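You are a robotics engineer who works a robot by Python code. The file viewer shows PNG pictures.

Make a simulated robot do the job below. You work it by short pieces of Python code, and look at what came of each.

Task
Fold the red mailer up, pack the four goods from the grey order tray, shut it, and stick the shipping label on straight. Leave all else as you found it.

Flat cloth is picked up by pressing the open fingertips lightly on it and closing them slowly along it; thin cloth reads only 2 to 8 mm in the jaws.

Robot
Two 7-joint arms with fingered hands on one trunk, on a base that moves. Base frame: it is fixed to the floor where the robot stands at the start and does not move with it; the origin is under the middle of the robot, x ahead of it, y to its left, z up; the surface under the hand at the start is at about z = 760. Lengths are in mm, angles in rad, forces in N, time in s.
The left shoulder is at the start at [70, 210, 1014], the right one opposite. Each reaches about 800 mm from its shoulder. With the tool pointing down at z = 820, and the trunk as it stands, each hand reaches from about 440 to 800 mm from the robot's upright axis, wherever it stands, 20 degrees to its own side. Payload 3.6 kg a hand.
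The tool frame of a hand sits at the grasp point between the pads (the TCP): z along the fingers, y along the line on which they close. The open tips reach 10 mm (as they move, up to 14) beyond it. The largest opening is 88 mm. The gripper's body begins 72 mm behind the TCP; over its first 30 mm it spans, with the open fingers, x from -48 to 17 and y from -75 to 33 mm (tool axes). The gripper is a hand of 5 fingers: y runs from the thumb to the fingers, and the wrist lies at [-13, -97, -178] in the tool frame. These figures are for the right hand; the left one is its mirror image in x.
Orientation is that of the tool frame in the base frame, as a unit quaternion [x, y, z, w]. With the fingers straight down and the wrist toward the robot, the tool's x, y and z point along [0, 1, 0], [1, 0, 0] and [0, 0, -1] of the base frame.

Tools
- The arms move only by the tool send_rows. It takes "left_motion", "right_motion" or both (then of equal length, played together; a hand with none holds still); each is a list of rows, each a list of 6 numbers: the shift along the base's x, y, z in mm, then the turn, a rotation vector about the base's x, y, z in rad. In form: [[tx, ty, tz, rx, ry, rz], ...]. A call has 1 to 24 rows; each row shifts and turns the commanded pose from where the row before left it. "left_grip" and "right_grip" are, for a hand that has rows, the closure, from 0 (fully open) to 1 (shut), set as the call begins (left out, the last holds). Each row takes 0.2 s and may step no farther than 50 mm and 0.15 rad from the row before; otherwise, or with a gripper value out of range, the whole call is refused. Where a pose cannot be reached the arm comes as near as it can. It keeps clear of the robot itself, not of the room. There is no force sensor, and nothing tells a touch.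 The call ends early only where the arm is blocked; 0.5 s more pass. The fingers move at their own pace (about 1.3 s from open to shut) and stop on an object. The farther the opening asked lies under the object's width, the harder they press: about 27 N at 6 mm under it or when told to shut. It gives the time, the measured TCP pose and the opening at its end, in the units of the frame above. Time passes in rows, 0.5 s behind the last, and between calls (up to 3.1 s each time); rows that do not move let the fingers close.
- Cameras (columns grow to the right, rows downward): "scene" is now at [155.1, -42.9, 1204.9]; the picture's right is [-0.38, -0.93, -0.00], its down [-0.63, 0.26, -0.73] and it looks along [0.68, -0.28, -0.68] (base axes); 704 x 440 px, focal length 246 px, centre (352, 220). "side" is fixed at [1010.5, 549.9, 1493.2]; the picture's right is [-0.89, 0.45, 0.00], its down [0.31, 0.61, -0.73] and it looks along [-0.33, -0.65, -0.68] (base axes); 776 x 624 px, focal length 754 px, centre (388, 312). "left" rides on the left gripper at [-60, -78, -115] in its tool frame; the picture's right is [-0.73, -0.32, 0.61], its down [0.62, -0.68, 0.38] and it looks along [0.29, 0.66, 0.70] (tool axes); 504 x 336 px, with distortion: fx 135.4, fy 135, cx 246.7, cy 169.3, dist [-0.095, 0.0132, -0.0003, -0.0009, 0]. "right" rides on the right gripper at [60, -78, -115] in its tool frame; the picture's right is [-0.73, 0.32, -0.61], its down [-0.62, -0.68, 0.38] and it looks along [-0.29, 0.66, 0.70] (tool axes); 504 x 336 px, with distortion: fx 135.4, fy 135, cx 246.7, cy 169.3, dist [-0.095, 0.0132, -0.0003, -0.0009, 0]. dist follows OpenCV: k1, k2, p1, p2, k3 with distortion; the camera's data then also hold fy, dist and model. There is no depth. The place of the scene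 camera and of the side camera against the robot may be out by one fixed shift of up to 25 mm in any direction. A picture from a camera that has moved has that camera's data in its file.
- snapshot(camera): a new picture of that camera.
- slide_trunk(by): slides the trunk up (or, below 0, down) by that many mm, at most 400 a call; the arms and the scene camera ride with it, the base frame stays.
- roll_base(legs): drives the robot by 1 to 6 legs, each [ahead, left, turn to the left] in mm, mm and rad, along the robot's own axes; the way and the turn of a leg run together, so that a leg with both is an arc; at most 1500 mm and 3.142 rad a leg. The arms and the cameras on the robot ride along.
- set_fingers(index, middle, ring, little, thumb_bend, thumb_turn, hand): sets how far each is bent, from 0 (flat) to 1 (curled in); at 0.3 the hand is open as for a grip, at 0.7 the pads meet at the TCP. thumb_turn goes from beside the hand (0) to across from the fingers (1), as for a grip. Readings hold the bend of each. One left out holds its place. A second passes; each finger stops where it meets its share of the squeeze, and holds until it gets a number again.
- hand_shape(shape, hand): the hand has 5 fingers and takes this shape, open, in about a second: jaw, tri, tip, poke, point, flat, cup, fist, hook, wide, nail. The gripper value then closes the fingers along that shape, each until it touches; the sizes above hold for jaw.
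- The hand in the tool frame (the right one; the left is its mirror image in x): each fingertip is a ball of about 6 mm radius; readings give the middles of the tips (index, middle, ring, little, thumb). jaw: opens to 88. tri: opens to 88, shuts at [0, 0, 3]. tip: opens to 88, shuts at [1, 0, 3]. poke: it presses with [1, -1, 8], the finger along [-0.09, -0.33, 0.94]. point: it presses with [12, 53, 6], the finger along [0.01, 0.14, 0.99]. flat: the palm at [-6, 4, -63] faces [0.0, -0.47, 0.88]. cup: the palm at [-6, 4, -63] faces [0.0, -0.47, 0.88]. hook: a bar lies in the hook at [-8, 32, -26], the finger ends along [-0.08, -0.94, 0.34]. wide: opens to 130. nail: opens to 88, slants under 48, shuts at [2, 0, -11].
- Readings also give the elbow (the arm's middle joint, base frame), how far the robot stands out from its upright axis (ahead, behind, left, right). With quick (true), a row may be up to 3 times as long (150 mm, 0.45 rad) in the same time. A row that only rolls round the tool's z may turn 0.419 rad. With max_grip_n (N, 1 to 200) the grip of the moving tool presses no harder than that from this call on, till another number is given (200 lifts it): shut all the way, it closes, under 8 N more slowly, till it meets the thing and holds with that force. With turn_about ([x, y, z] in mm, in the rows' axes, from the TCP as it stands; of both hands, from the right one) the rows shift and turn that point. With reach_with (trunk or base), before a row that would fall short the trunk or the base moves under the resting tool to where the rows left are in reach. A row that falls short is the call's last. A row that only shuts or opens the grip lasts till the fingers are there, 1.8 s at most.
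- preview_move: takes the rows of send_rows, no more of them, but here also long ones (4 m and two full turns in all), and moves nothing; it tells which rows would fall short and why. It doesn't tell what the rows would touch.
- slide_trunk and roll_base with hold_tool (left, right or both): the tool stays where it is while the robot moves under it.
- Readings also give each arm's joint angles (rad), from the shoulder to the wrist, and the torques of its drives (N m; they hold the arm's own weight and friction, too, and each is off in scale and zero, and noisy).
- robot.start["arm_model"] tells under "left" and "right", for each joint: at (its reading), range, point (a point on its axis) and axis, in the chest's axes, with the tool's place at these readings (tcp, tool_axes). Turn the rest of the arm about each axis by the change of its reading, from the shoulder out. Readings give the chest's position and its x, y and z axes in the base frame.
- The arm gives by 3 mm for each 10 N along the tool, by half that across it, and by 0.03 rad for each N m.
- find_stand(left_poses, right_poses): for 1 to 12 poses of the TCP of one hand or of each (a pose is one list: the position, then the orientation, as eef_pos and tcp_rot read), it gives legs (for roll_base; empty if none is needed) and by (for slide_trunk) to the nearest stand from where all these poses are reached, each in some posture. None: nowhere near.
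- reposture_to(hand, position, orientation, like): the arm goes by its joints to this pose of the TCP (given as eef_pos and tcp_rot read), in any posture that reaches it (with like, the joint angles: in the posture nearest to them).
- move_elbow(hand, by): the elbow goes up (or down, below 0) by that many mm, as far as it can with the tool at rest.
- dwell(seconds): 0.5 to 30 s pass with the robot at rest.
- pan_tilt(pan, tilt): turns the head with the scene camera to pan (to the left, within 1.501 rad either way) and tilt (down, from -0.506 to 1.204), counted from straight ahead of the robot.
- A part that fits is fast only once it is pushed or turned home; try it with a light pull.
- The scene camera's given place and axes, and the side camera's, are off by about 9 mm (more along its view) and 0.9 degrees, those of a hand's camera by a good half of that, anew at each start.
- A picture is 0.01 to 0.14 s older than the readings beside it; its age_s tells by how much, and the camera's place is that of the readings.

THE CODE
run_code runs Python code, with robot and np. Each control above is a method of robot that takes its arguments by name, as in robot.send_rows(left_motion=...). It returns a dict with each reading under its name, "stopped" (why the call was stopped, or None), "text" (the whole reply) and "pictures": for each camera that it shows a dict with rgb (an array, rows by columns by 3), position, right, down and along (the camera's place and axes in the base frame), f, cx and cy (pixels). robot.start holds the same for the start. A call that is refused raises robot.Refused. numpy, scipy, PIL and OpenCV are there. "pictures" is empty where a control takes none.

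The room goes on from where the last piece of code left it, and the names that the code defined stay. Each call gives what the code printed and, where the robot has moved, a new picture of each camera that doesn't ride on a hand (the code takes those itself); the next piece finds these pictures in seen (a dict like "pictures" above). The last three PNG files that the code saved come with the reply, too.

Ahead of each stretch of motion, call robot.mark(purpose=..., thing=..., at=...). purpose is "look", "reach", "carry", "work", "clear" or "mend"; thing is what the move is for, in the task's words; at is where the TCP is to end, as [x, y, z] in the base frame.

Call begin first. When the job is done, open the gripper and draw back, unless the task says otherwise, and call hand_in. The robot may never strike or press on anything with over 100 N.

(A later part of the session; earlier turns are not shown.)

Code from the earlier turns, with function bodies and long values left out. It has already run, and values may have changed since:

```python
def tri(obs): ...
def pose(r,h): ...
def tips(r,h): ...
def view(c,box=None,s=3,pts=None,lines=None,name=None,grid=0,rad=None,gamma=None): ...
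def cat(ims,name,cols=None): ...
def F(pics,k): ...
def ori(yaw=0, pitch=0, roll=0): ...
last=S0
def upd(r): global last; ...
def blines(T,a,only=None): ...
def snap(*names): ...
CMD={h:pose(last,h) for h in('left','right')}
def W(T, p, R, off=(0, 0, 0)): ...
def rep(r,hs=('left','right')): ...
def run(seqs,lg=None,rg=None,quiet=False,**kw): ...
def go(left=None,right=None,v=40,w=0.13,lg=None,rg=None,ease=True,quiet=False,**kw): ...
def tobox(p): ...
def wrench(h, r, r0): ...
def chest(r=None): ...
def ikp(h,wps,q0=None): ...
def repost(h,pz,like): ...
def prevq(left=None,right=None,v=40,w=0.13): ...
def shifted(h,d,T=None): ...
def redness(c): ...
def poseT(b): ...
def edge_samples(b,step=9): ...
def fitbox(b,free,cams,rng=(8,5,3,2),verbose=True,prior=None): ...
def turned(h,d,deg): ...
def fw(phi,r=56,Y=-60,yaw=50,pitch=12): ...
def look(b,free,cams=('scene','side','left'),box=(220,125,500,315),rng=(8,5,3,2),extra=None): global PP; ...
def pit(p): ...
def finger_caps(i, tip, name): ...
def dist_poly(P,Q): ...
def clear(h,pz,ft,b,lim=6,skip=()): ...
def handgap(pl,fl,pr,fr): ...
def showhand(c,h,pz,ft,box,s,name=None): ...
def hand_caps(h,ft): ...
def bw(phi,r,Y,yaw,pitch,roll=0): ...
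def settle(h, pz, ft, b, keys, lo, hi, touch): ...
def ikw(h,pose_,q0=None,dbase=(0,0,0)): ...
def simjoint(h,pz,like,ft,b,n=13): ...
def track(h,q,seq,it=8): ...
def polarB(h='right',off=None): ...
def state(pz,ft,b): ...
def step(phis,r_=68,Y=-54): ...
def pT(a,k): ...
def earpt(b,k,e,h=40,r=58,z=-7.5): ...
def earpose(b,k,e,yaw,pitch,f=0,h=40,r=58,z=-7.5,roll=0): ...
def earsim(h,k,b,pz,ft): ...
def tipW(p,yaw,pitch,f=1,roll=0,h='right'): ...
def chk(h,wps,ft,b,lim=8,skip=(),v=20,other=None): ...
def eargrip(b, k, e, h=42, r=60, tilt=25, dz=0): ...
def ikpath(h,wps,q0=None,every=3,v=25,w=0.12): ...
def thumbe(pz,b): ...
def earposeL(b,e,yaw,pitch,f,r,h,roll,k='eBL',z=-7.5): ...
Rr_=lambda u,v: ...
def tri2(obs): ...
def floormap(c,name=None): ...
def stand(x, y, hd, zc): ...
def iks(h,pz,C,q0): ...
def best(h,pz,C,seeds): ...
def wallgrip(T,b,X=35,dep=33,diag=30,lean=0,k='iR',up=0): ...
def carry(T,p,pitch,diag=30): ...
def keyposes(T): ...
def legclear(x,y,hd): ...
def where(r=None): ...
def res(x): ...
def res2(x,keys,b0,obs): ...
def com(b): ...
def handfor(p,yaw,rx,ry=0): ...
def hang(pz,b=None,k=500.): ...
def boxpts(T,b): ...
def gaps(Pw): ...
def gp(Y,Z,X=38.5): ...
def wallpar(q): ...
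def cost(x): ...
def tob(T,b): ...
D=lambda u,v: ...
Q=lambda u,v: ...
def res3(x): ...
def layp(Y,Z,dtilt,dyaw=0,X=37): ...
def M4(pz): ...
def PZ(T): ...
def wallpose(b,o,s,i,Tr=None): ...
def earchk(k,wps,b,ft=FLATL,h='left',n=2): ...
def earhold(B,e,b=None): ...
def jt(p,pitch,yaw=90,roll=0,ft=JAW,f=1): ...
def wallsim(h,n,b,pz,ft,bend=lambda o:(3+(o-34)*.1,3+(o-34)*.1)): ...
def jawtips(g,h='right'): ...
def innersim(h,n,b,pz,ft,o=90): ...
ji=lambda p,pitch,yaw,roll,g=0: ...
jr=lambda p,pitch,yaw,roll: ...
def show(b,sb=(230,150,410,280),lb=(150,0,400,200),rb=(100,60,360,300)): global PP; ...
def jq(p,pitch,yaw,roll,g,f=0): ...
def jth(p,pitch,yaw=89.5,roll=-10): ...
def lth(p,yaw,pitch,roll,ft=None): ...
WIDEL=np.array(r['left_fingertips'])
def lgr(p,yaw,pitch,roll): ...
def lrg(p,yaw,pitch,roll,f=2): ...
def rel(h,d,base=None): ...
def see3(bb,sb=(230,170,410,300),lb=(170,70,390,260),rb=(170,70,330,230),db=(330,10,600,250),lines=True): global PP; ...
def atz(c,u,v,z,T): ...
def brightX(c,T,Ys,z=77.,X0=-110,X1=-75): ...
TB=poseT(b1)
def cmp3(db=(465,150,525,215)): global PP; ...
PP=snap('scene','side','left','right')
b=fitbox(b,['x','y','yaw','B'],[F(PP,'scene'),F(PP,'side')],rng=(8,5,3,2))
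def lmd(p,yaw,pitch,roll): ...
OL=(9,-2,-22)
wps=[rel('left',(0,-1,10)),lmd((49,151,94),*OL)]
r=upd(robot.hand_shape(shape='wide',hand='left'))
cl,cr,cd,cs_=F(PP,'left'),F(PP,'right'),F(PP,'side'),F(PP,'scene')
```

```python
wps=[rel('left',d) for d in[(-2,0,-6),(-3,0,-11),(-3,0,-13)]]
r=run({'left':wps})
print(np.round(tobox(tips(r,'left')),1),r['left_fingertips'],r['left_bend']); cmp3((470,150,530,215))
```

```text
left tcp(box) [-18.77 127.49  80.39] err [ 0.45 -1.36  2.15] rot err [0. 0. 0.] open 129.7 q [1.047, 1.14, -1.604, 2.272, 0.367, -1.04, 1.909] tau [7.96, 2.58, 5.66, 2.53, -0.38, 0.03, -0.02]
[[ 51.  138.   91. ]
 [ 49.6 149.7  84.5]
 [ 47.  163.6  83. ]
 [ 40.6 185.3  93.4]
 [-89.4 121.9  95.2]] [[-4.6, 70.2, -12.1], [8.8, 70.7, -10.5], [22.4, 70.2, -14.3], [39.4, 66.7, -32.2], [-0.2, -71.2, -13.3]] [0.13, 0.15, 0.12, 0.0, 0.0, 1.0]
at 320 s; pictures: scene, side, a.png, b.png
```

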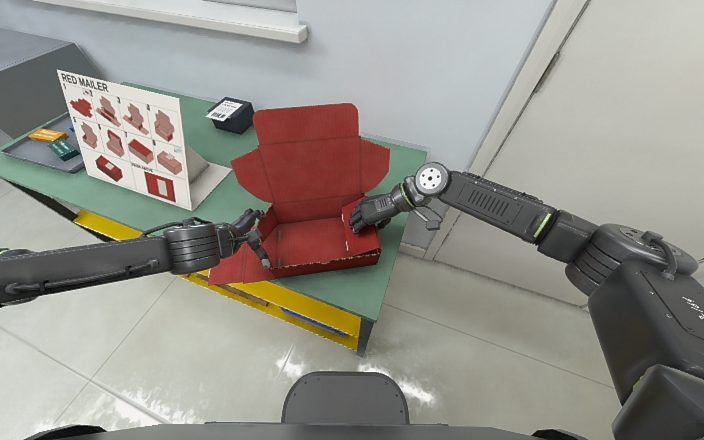

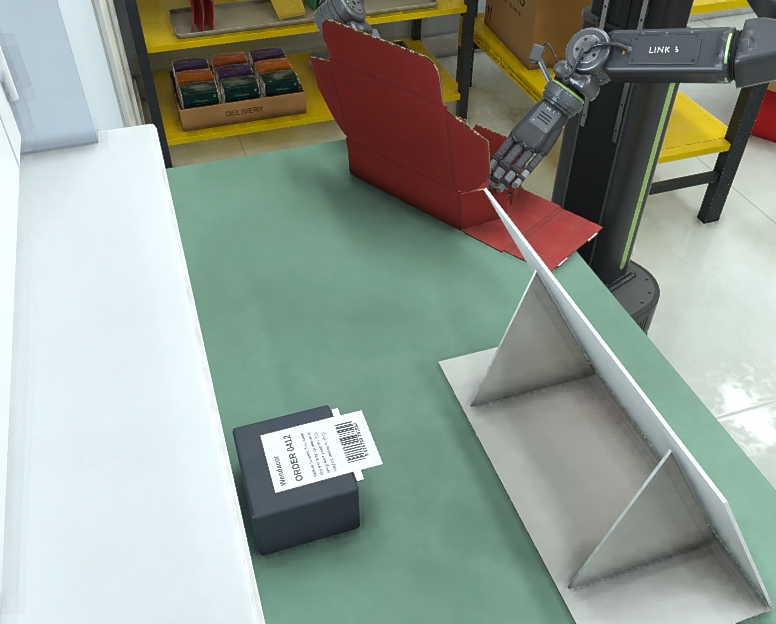

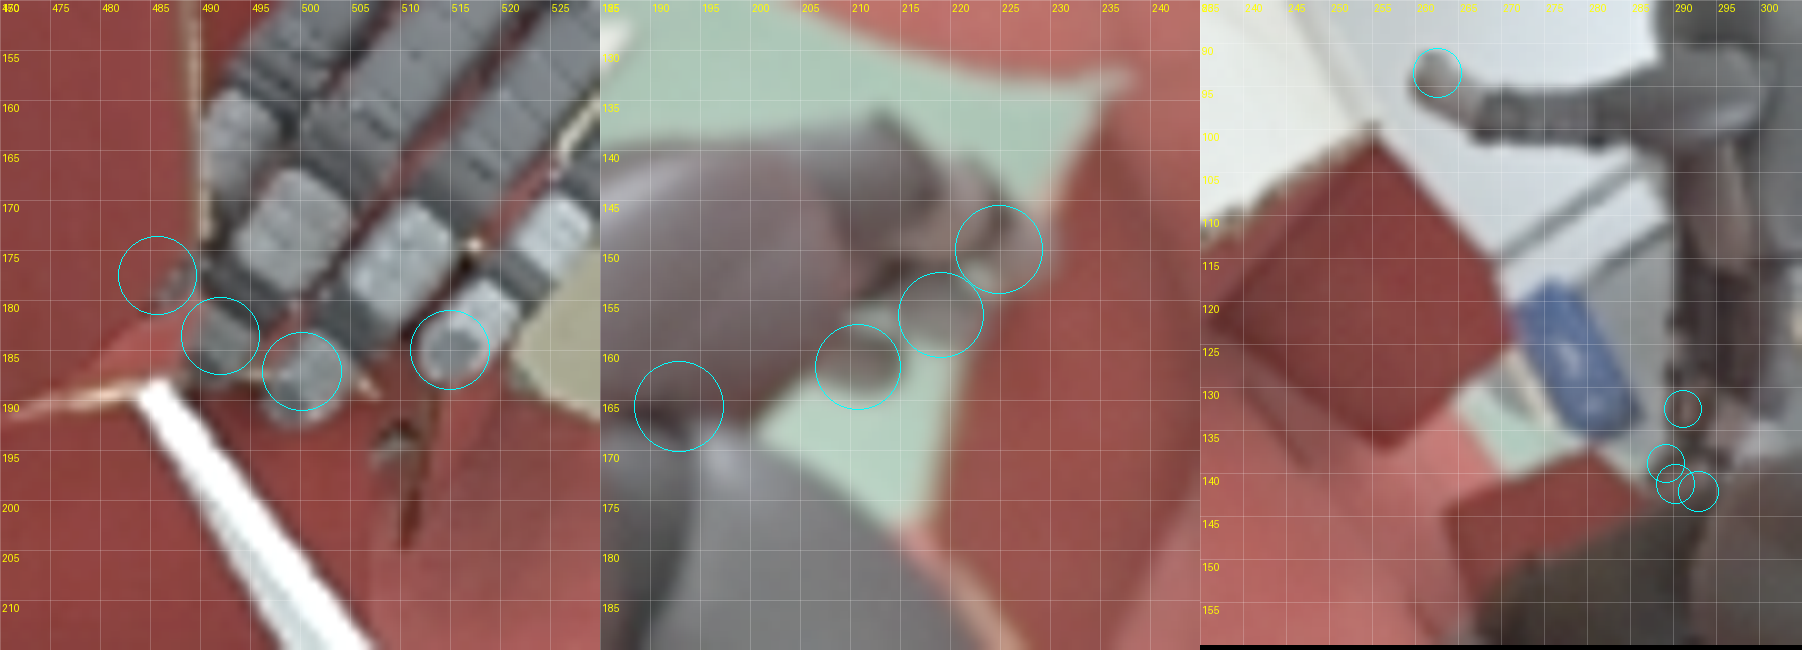

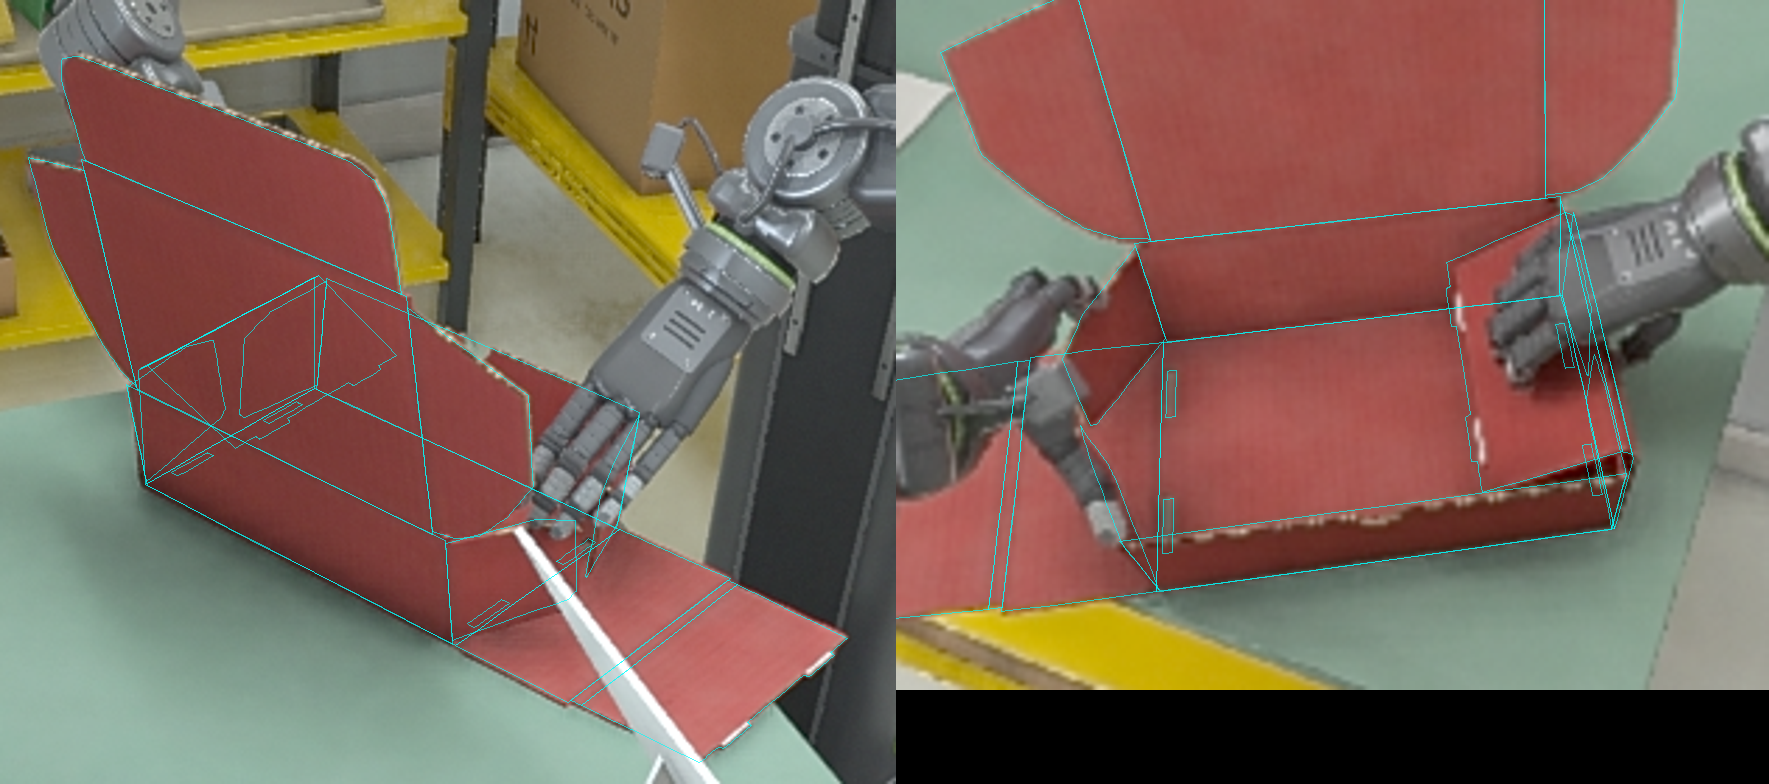

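```python
wps=[rel('left',d) for d in[(-1,0,-2),(-3,0,-4),(-5,0,-6)]]
robot.mark(purpose='work',thing='back wall of the red mailer',at=[float(x) for x in wps[-1][0]])
r=run({'left':wps})
print(np.round(tobox(tips(r,'left')),1),r['left_fingertips'],r['left_bend'])
PP=snap('scene','side'); b['B']=83
b=fitbox(b,['x','y','yaw','B'],[F(PP,'scene'),F(PP,'side')],rng=(10,6,3,2))
cmp3((470,150,530,215))
```

```text
left tcp(box) [-23.91 127.98  75.79] err [ 0.31 -0.86  3.55] rot err [ 0.   -0.01  0.  ] open 129.8 q [1.025, 1.14, -1.607, 2.281, 0.325, -1.044, 1.929] tau [6.2, 3.0, 4.25, 2.21, 0.16, -0.04, -0.01]
[[ 45.8 138.4  86.9]
 [ 46.4 150.   82.7]
 [ 41.9 164.   78.8]
 [ 35.5 185.7  89.1]
 [-94.7 122.5  90.1]] [[-4.6, 70.2, -12.1], [7.5, 72.5, -12.6], [22.4, 70.2, -14.3], [39.4, 66.7, -32.2], [-0.2, -71.2, -13.3]] [0.13, 0.14, 0.12, 0.0, 0.0, 1.0]
n [101, 88] med 0.47 {'x': (-45.4, 0.6), 'y': (-47.4, 0.6), 'yaw': (28.4, 0.2), 'B': (82.3, 0.1)}
at 321 s; pictures: scene, side, a.png, b.png
```

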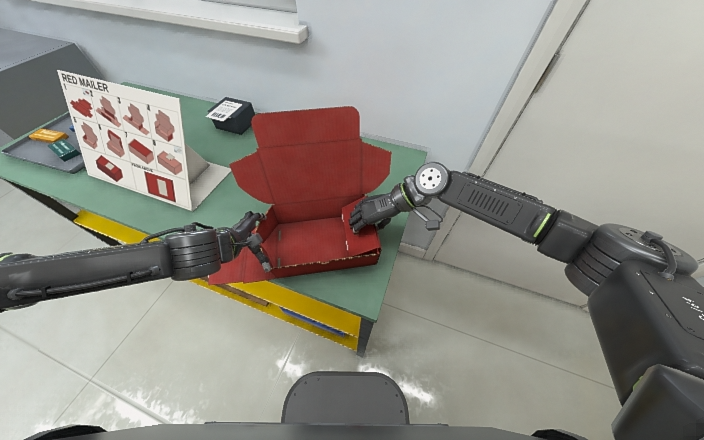

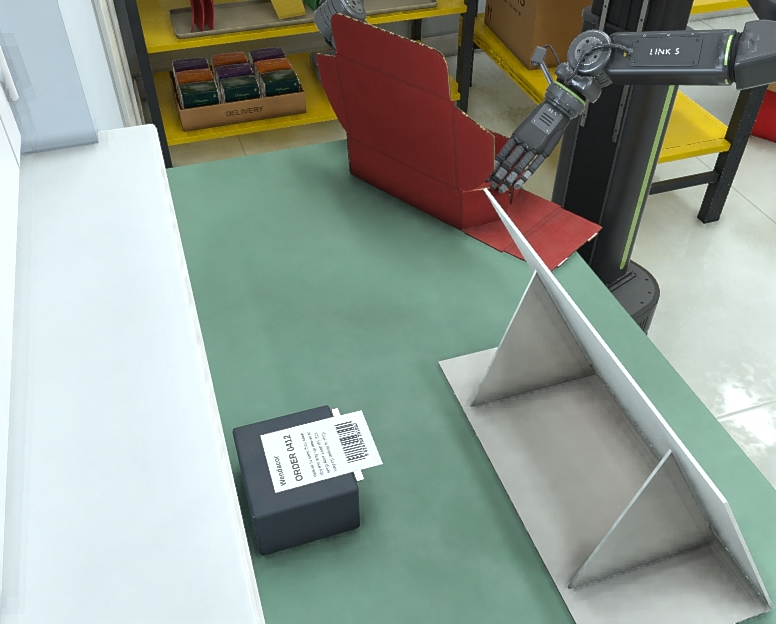

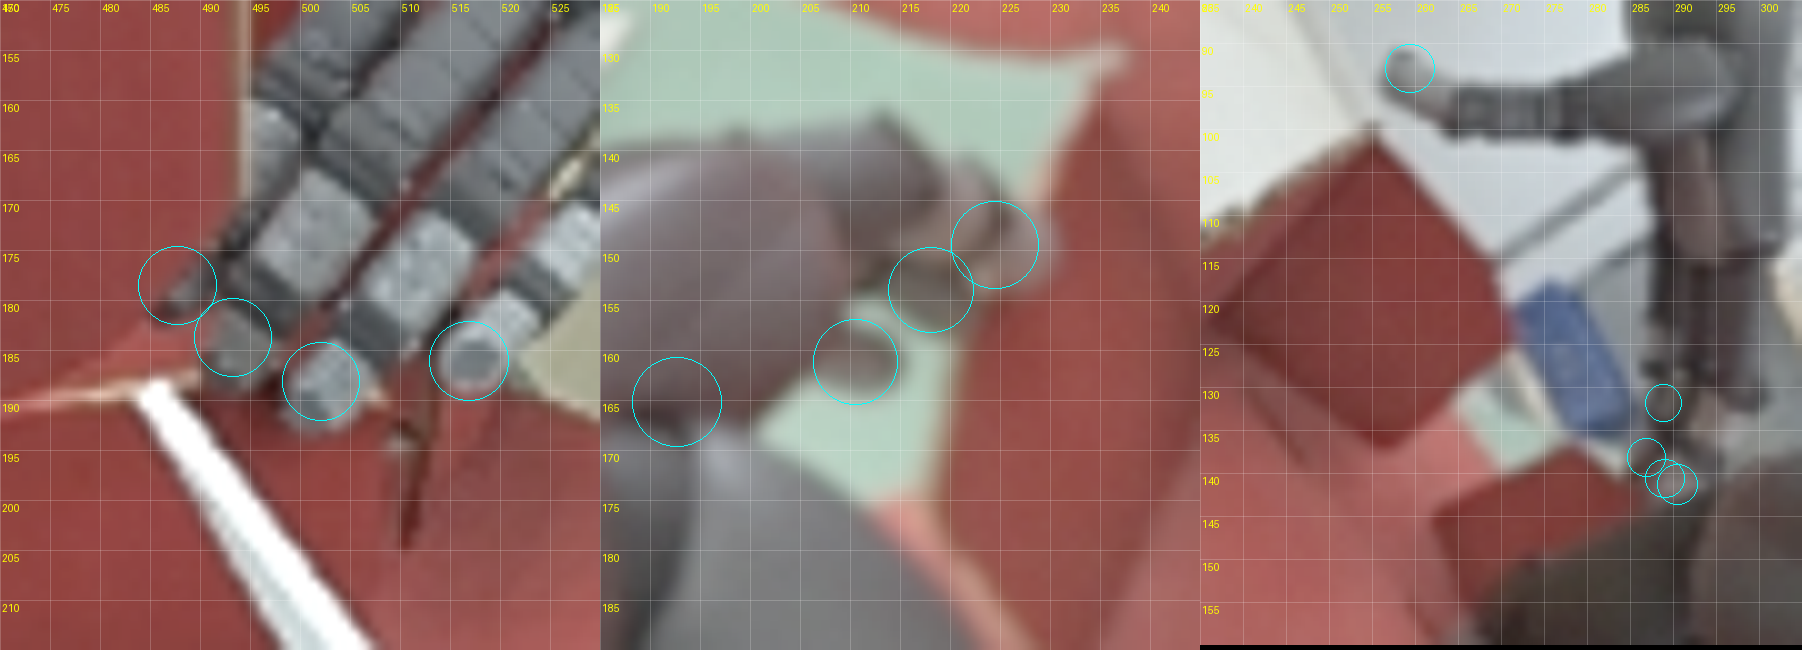

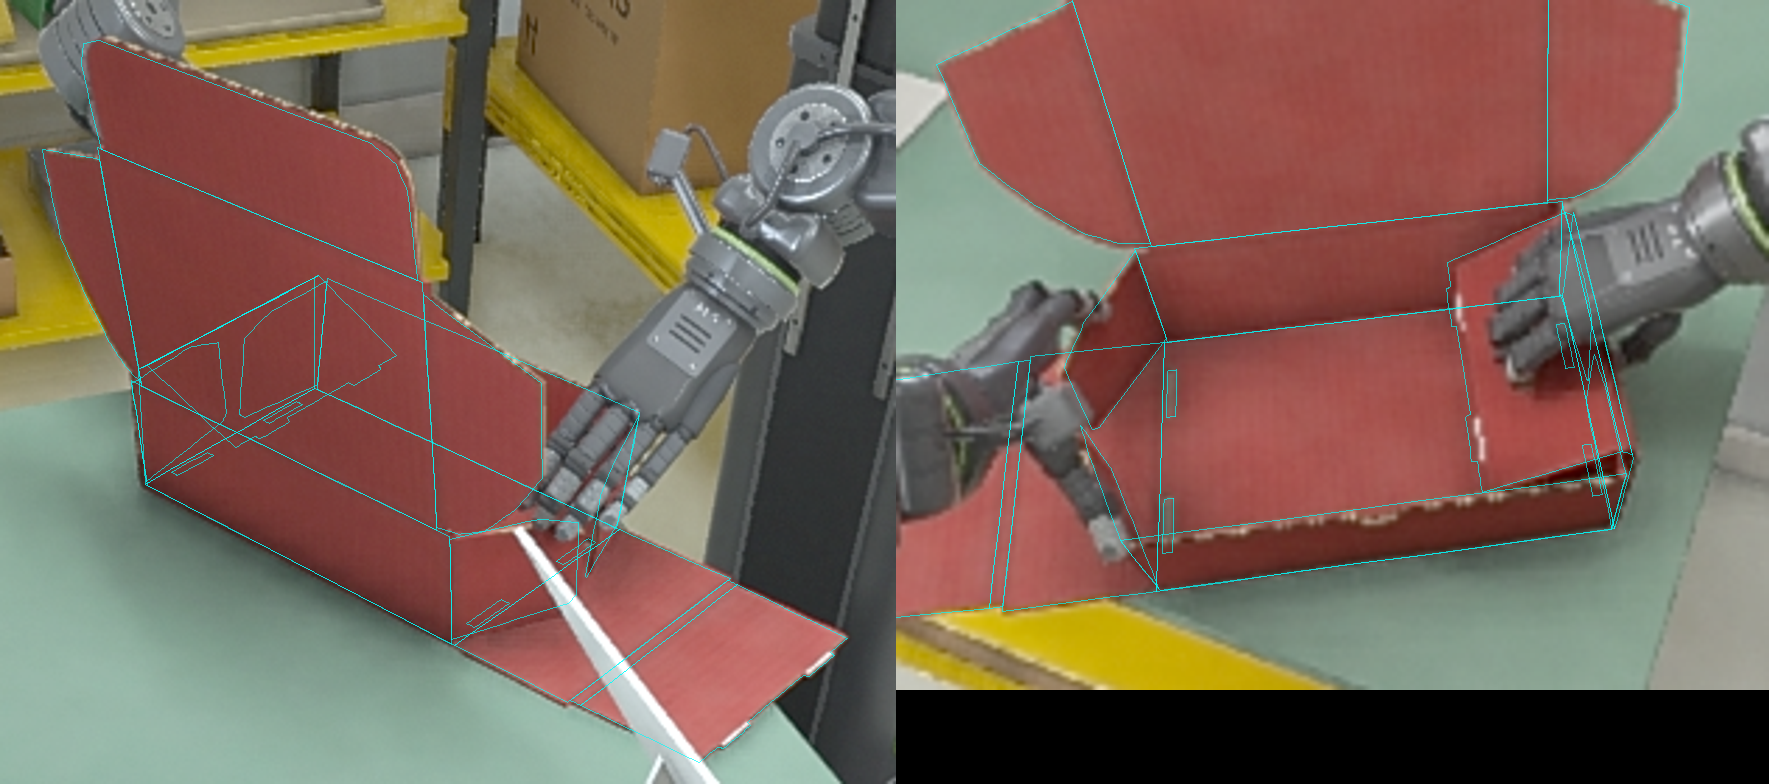

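```python
wps=[rel('left',d) for d in[(-4,-1.5,-1.6),(-8,-4.5,-3),(-12,-8,-4)]]
robot.mark(purpose='work',thing='back wall of the red mailer',at=[float(x) for x in wps[-1][0]])
r=run({'left':wps})
print(np.round(tobox(tips(r,'left')),1),r['left_fingertips'],r['left_bend'])
PP=snap('scene','side'); b['B']=87; b['eBL']=66
b=fitbox(b,['x','y','yaw','B'],[F(PP,'scene'),F(PP,'side')],rng=(10,6,3,2))
cmp3((470,150,530,215)); print([(k,brightX(F(PP,k),poseT(b),[(30,90),(-80,-30)],X0=-98)) for k in('scene',)])
```

```text
left tcp(box) [-36.78 119.25  71.29] err [-0.56 -1.59  3.05] rot err [ 0.   -0.01 -0.  ] open 129.8 q [0.997, 1.121, -1.613, 2.309, 0.278, -1.084, 1.962] tau [5.43, 3.2, 3.44, 2.46, 0.65, -0.03, -0.03]
[[  33.   129.5   82.6]
 [  33.2  141.1   77.4]
 [  29.1  155.1   74.5]
 [  22.7  176.9   84.8]
 [-107.6  113.9   85.4]] [[-4.6, 70.2, -12.1], [7.9, 72.2, -11.6], [22.4, 70.2, -14.3], [39.4, 66.7, -32.2], [-0.2, -71.2, -13.3]] [0.13, 0.14, 0.12, 0.0, 0.0, 1.0]
n [100, 87] med 0.61 {'x': (-43.1, 0.7), 'y': (-47.1, 0.7), 'yaw': (28.8, 0.2), 'B': (87.9, 0.2)}
[('scene', [np.float64(-91.75), np.float64(-92.25)])]
at 322 s; pictures: scene, side, a.png, b.png
```

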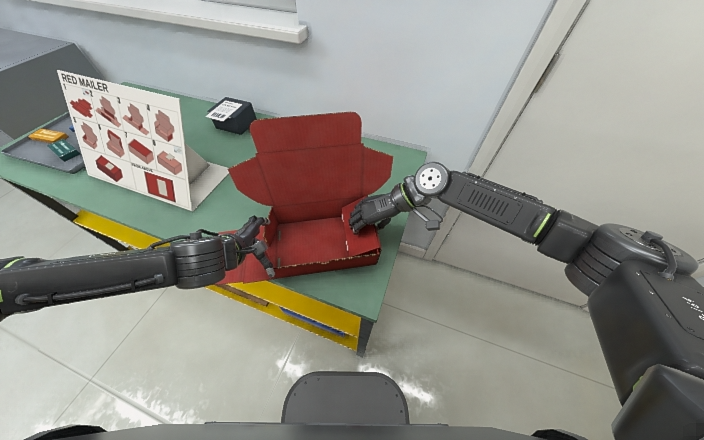

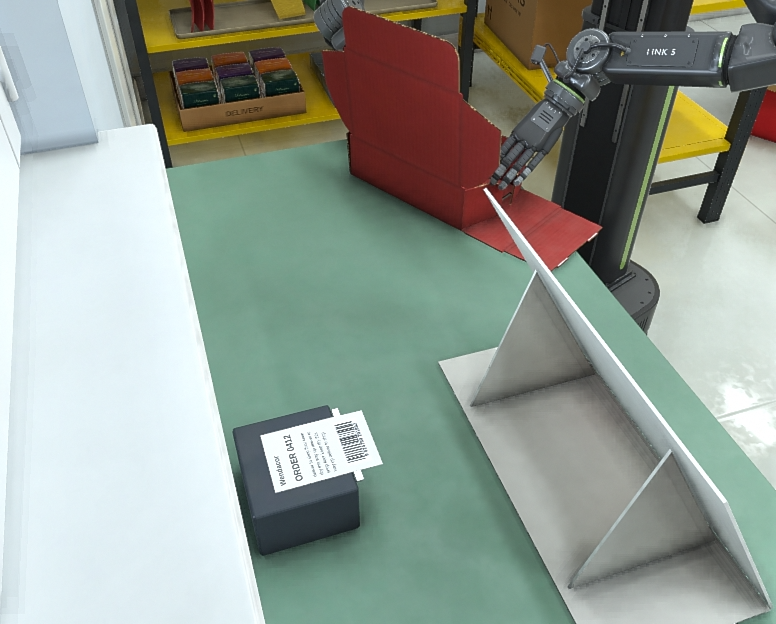

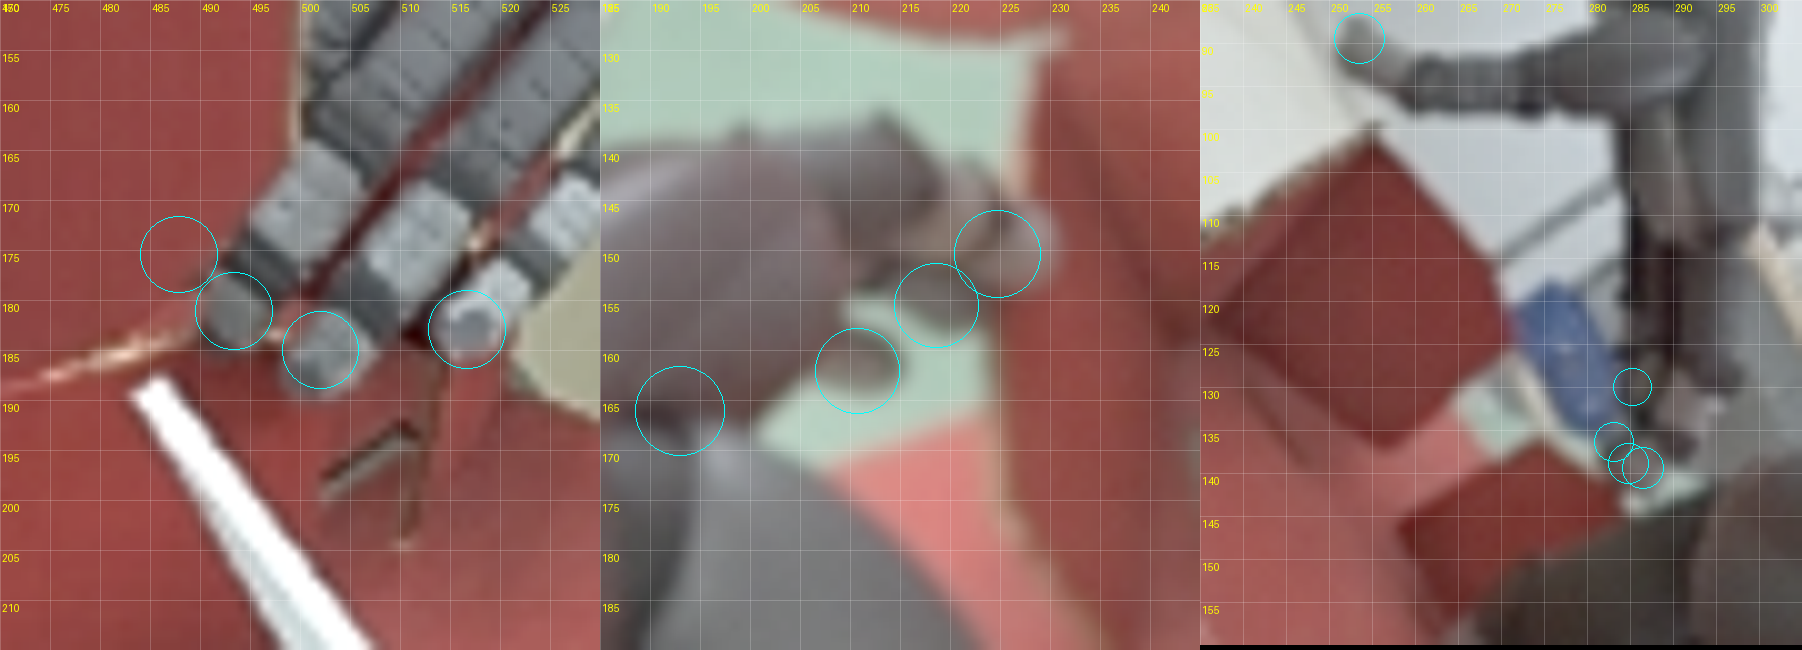

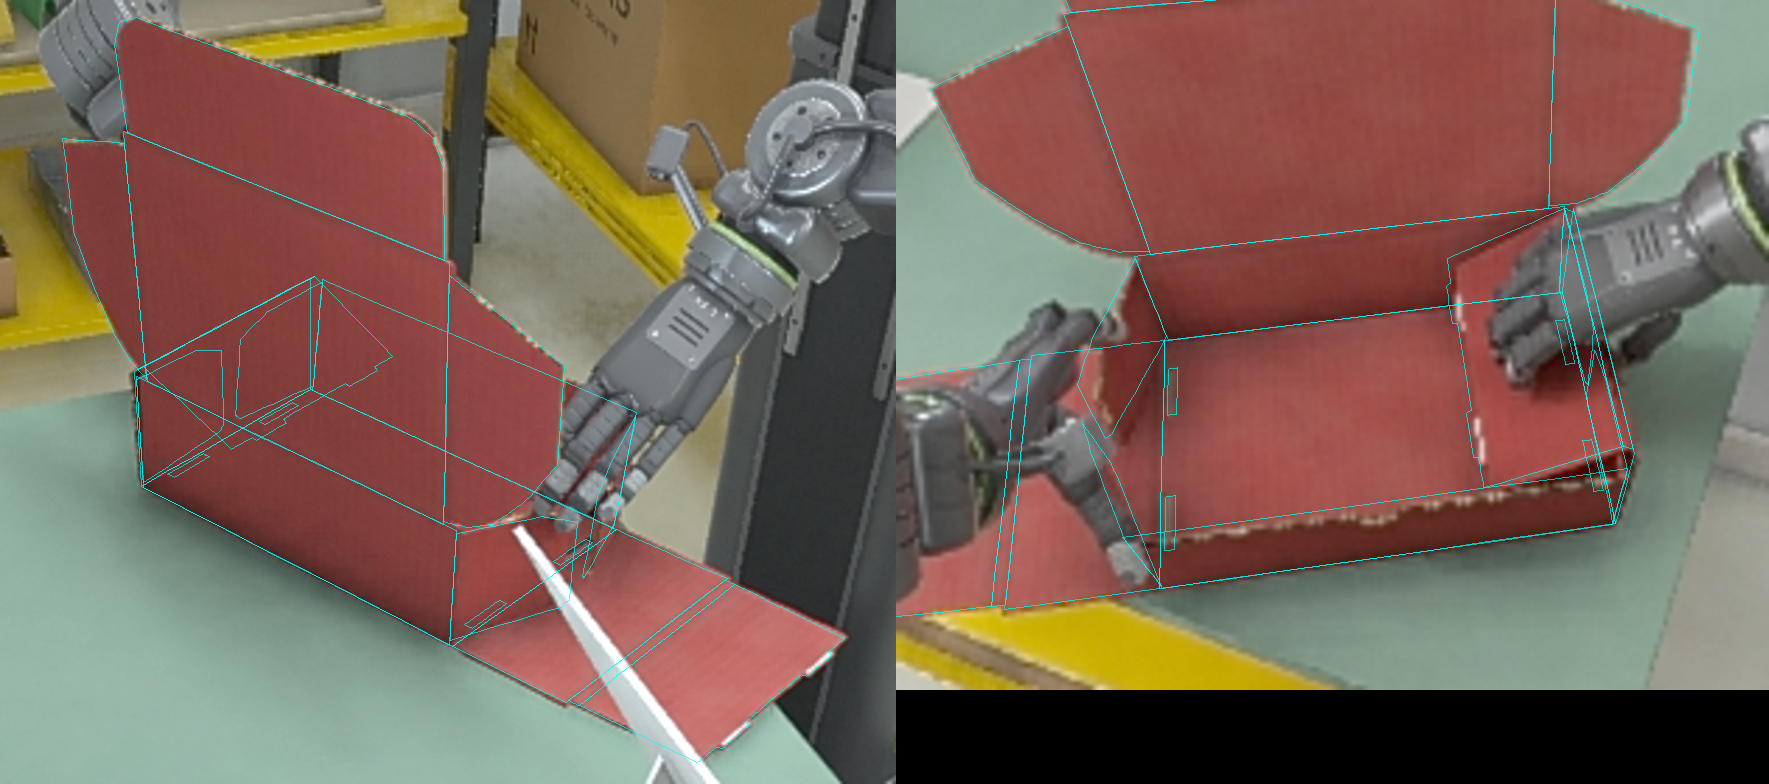

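```python
b.update(x=-45.3,y=-47.4,yaw=28.5,F=84.8,B=88.5,eBL=72)
RT=np.array(last['right_fingertips']); pa,Ra=pose(last,'right')
ERR=TB[:3,:3].T@(pa-CMD['right'][0]); print(ERR,tobox(tips(last,'right'))[4])
def seeR():
    global PP
    PP=snap('scene','side','left','right'); tp=tips(last,'right'); L=blines(poseT(b),b)
    cat([view(F(PP,'scene'),(320,180,410,280),8,pts=tp,rad=6,gamma=.6,grid=10),view(F(PP,'left'),(290,40,440,200),5,pts=tp,rad=6,gamma=.6,grid=10)],'a.png')
    view(F(PP,'right'),(120,80,340,280),5,pts=tp,rad=6,gamma=.55,grid=10,name='b.png')
wps=[jth((-9.2,-135.6,55),8,92.5,-8),jth((-9.2,-135.3,52),4,91.5,-7)]
robot.mark(purpose='work',thing='right inner wall of the red mailer',at=[float(x) for x in wps[-1][0]])
r=go(right=wps,v=4,w=0.04,ease=False); rep(r,['left'])
print(np.round(tobox(tips(r,'right')),1),r['right_fingertips']); seeR()
```

```text
[-0.02 -2.22 -0.55] [  -9.87 -134.11   58.59]
right tcp(box) [ -10.42 -108.02   56.99] err [ 0.16 -2.14 -0.33] rot err [ 0. -0. -0.] open 38.3 q [1.075, 0.656, -1.421, 1.576, 1.747, -0.899, -1.117] tau [11.8, 3.41, 4.24, 1.29, 0.02, 0.37, 0.04]
left tcp(box) [-37.6  119.34  69.79] err [-1.38 -1.5   1.55] rot err [-0. -0.  0.] open 129.9 q [0.995, 1.119, -1.613, 2.306, 0.284, -1.084, 1.962] tau [8.27, 2.71, 5.77, 2.71, -0.37, 0.08, -0.09]
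[[ -15.6  -82.    55.1]
 [  -1.7  -82.1   55.4]
 [  11.1  -86.9   61.2]
 [  22.1  -87.3   72. ]
 [  -8.5 -134.3   51.4]] [[4.8, 26.0, 3.2], [-9.1, 25.5, 4.5], [-22.4, 20.7, 0.0], [-34.6, 20.7, -9.4], [-0.6, -26.7, 3.8]]
at 324 s; pictures: scene, side, a.png, b.png
```

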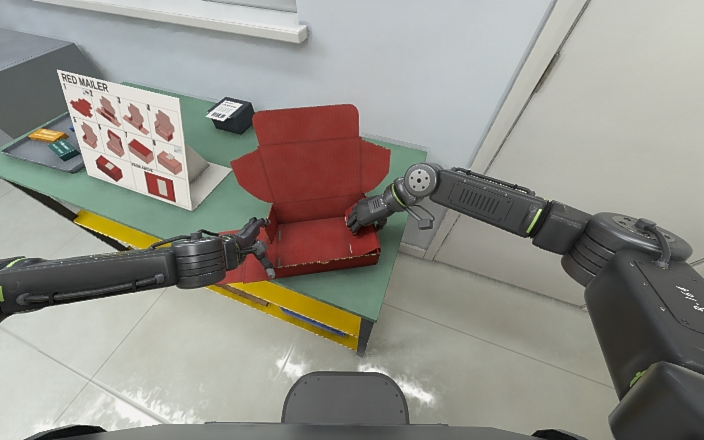

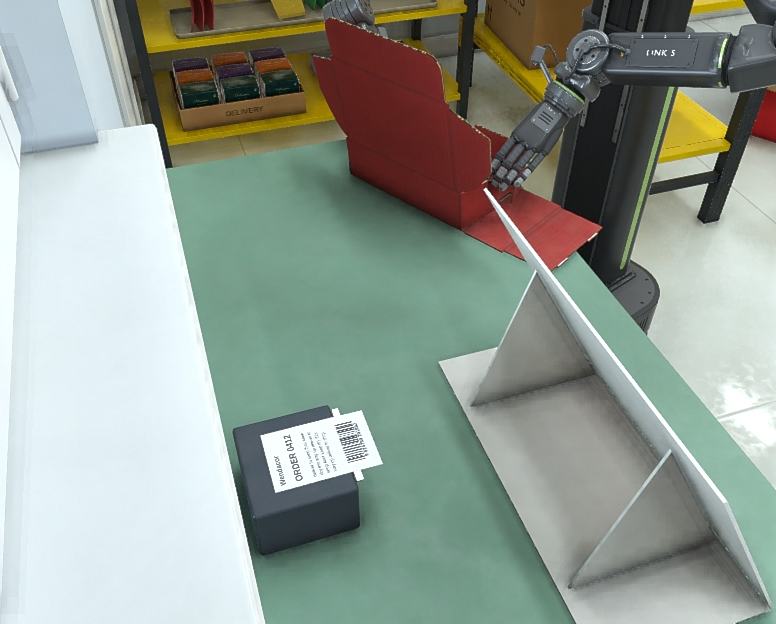

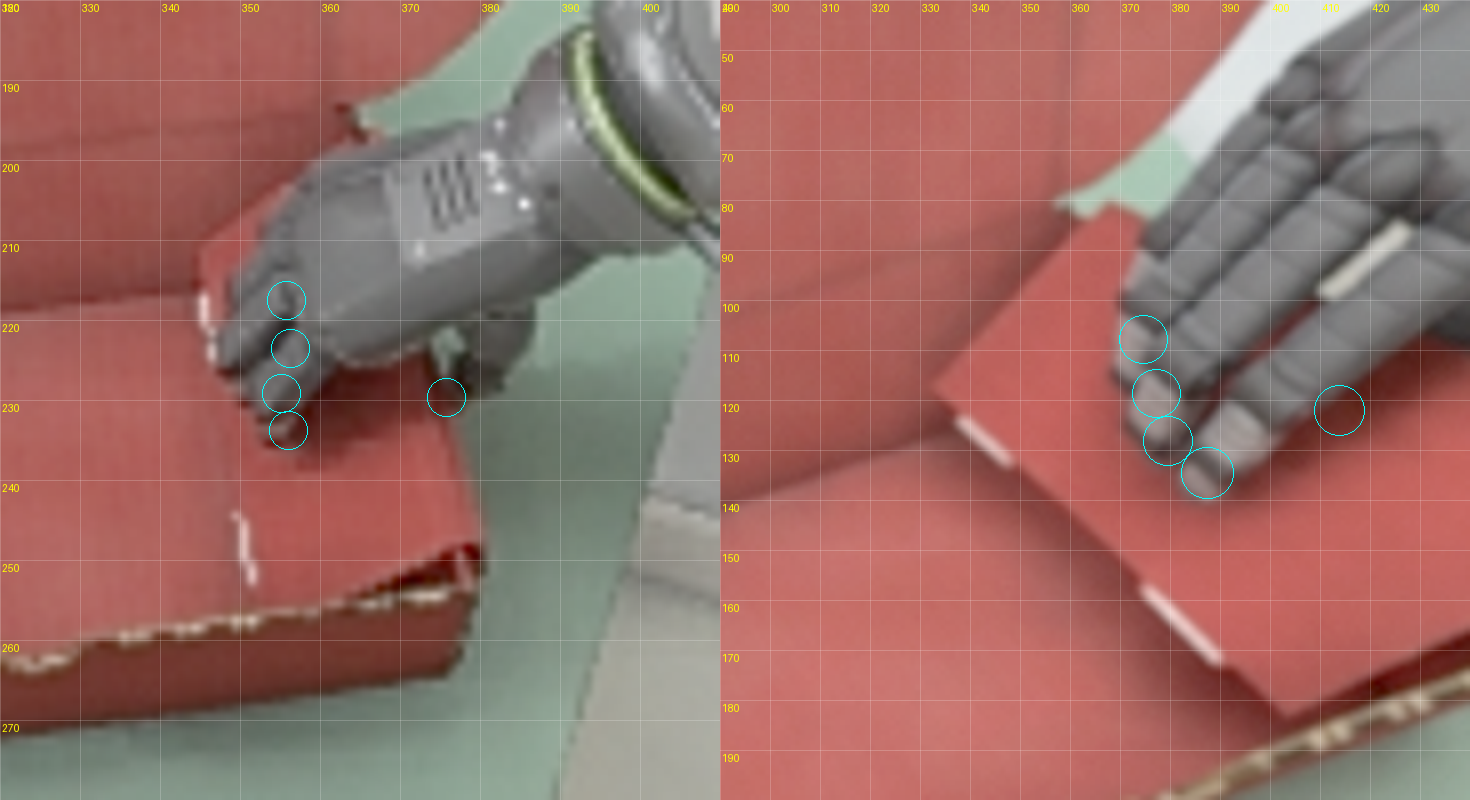

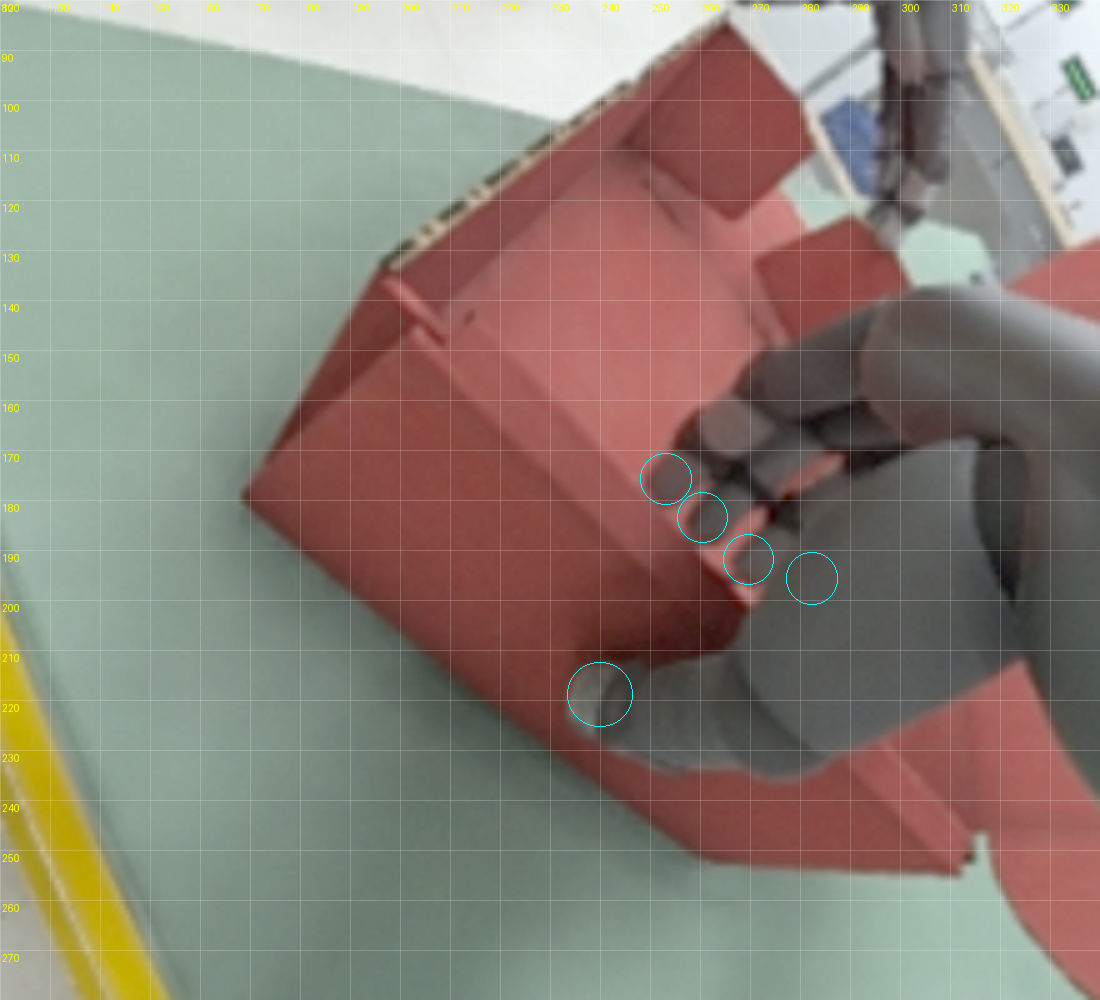

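```python
b['B']=80
b=fitbox(b,['x','y','yaw','B'],[F(PP,'scene'),F(PP,'side')],rng=(10,6,3,2))
cmp3((470,150,530,215)); print([(k,brightX(F(PP,k),poseT(b),[(30,90),(-80,-30)],X0=-98)) for k in('scene',)]); print(np.round(tobox(tips(last,'left')),1))
```

```text
n [106, 100] med 0.51 {'x': (-45.0, 0.5), 'y': (-47.0, 0.6), 'yaw': (28.4, 0.1), 'B': (80.5, 0.1)}
[('scene', [np.float64(-89.75), np.float64(-89.5)])]
[[  32.2  129.8   80.6]
 [  29.8  142.4   73.5]
 [  28.2  155.3   72.5]
 [  21.9  177.1   82.8]
 [-108.4  114.    84.3]]
at 324 s; pictures: a.png, b.png
```

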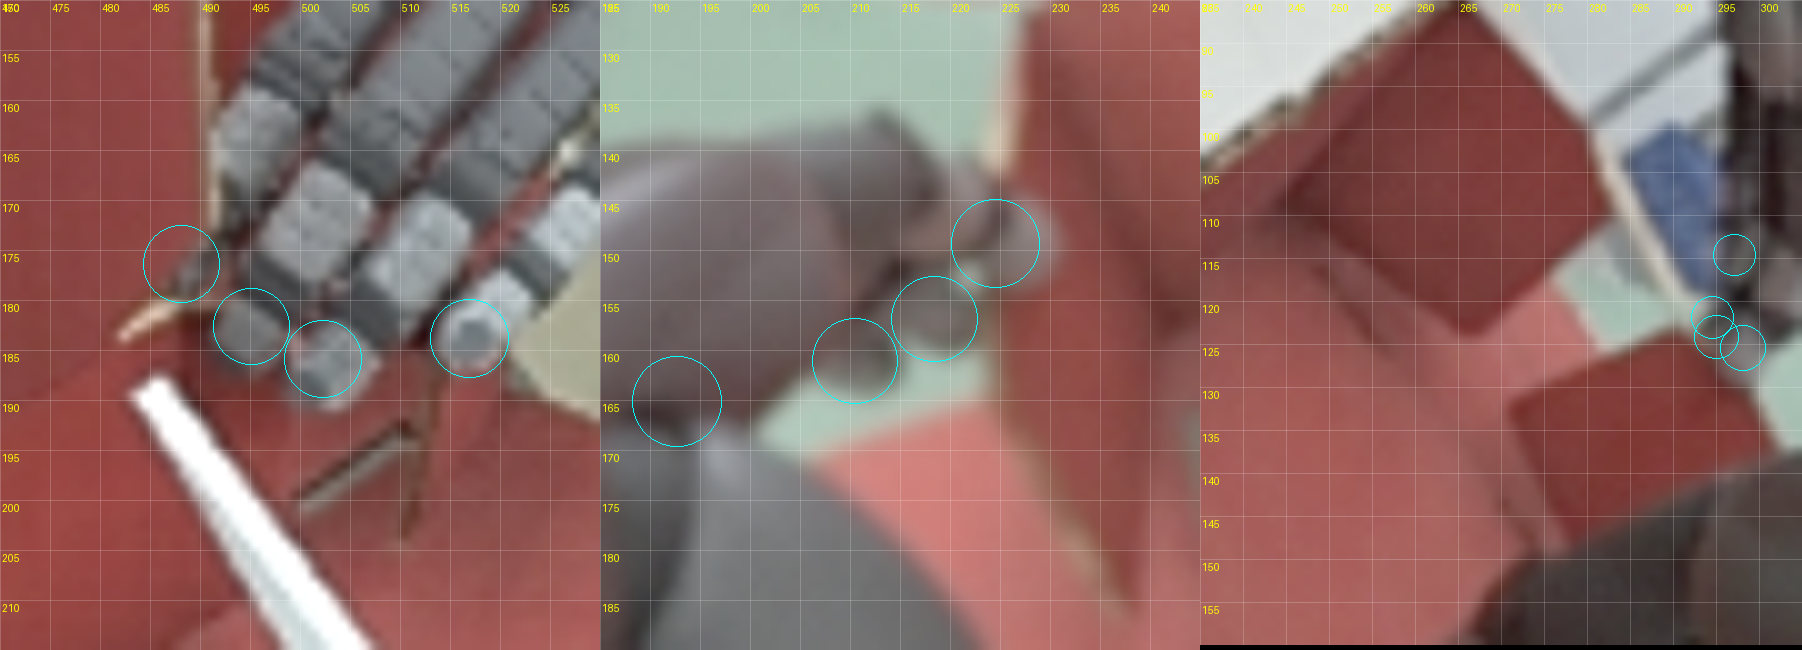

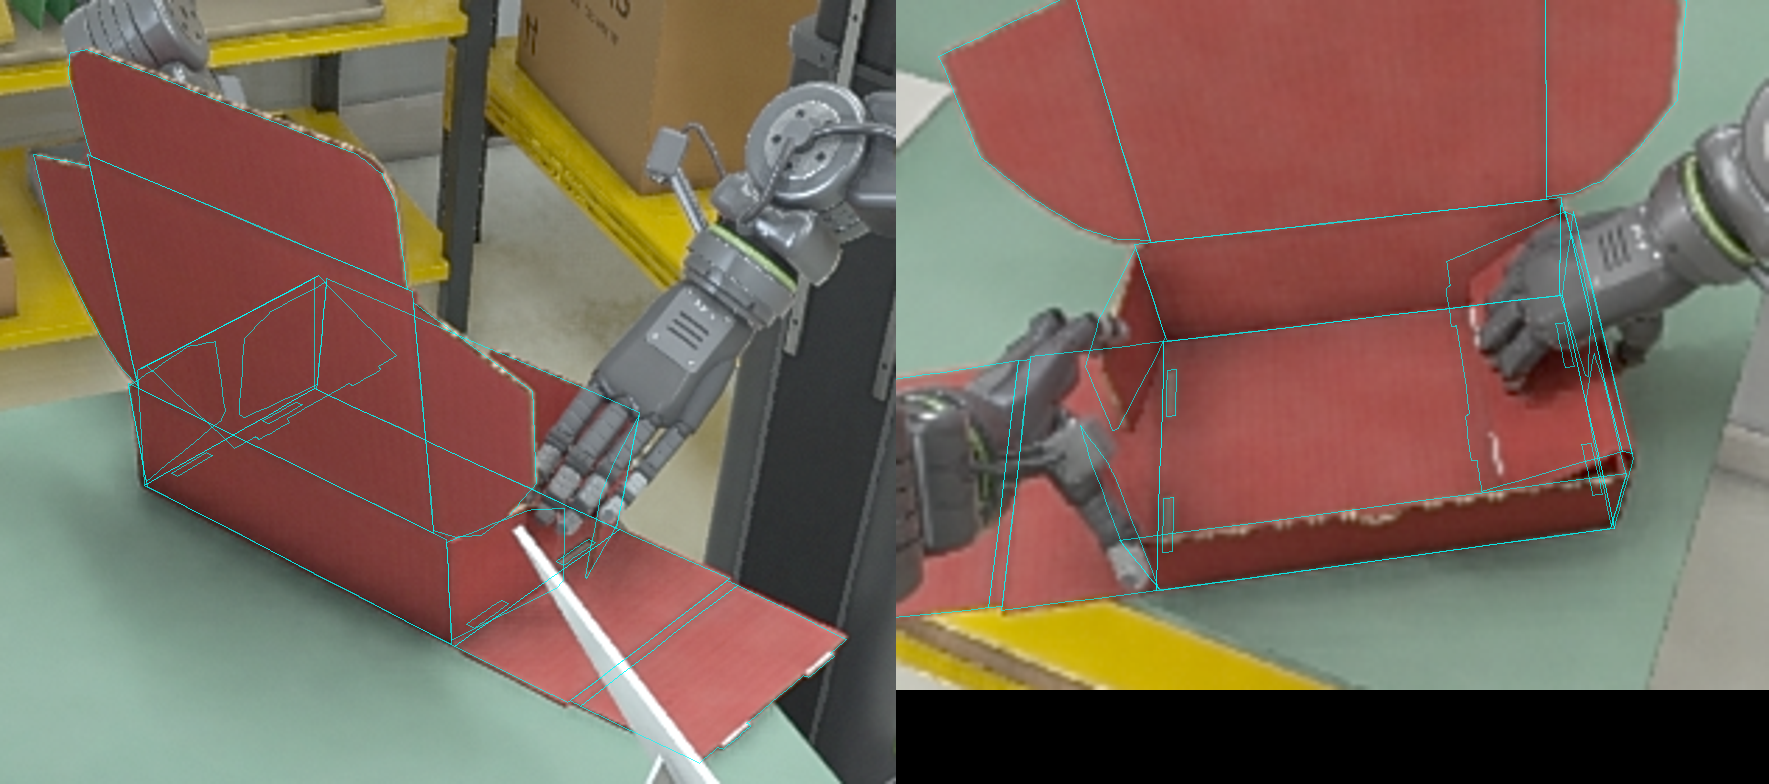

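```python
wps=[rel('left',d) for d in[(-2,0,-3),(-5,0,-6),(-8,0,-8.5),(-10.5,0,-10.5)]]
robot.mark(purpose='work',thing='back wall of the red mailer',at=[float(x) for x in wps[-1][0]])
r=run({'left':wps})
print(np.round(tobox(tips(r,'left')),1),r['left_fingertips'],r['left_bend'])
PP=snap('scene','side'); b['B']=86; b['eBL']=80
b=fitbox(b,['x','y','yaw','B'],[F(PP,'scene'),F(PP,'side')],rng=(12,6,3,2))
def cmp4():
    global PP
    PP=snap('scene','side','left','right'); tp=tips(last,'left')
    cat([view(F(PP,'side'),(470,150,530,215),10,pts=tp,rad=6,gamma=.7,grid=5),view(F(PP,'left'),(185,125,245,190),10,pts=tp,rad=6,gamma=.55,grid=5),view(F(PP,'right'),(235,55,325,150),6.8,pts=tp,rad=6,gamma=.6,grid=10)],'a.png')
    L=blines(poseT(b),b)
    cat([view(F(PP,'side'),(300,0,620,280),2.8,lines=L,gamma=.7),view(F(PP,'scene'),(220,150,410,300),4.6,lines=L,gamma=.7)],'b.png')
    print([(k,brightX(F(PP,k),TB,[(30,90),(-80,-30)],X0=-98)) for k in('scene',)])
cmp4()
```

```text
left tcp(box) [-47.79 119.12  60.49] err [-1.07 -1.72  2.75] rot err [ 0. -0. -0.] open 129.8 q [1.0, 1.119, -1.665, 2.318, 0.232, -1.086, 2.004] tau [7.19, 2.77, 4.86, 2.91, -0.13, 0.03, -0.07]
[[  22.5  129.    71.5]
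 [  21.8  141.6   66.2]
 [  18.1  155.1   63.3]
 [  11.7  176.8   73.7]
 [-118.5  113.7   75.1]] [[-5.2, 70.6, -12.1], [8.4, 71.9, -11.9], [22.4, 70.2, -14.3], [39.4, 66.7, -32.2], [-0.2, -71.2, -13.3]] [0.13, 0.14, 0.12, 0.0, 0.0, 1.0]
n [111, 96] med 0.47 {'x': (-45.2, 0.5), 'y': (-47.5, 0.6), 'yaw': (28.7, 0.1), 'B': (81.0, 0.1)}
[('scene', [np.float64(-89.25), np.float64(-89.25)])]
at 325 s; pictures: scene, side, a.png, b.png
```

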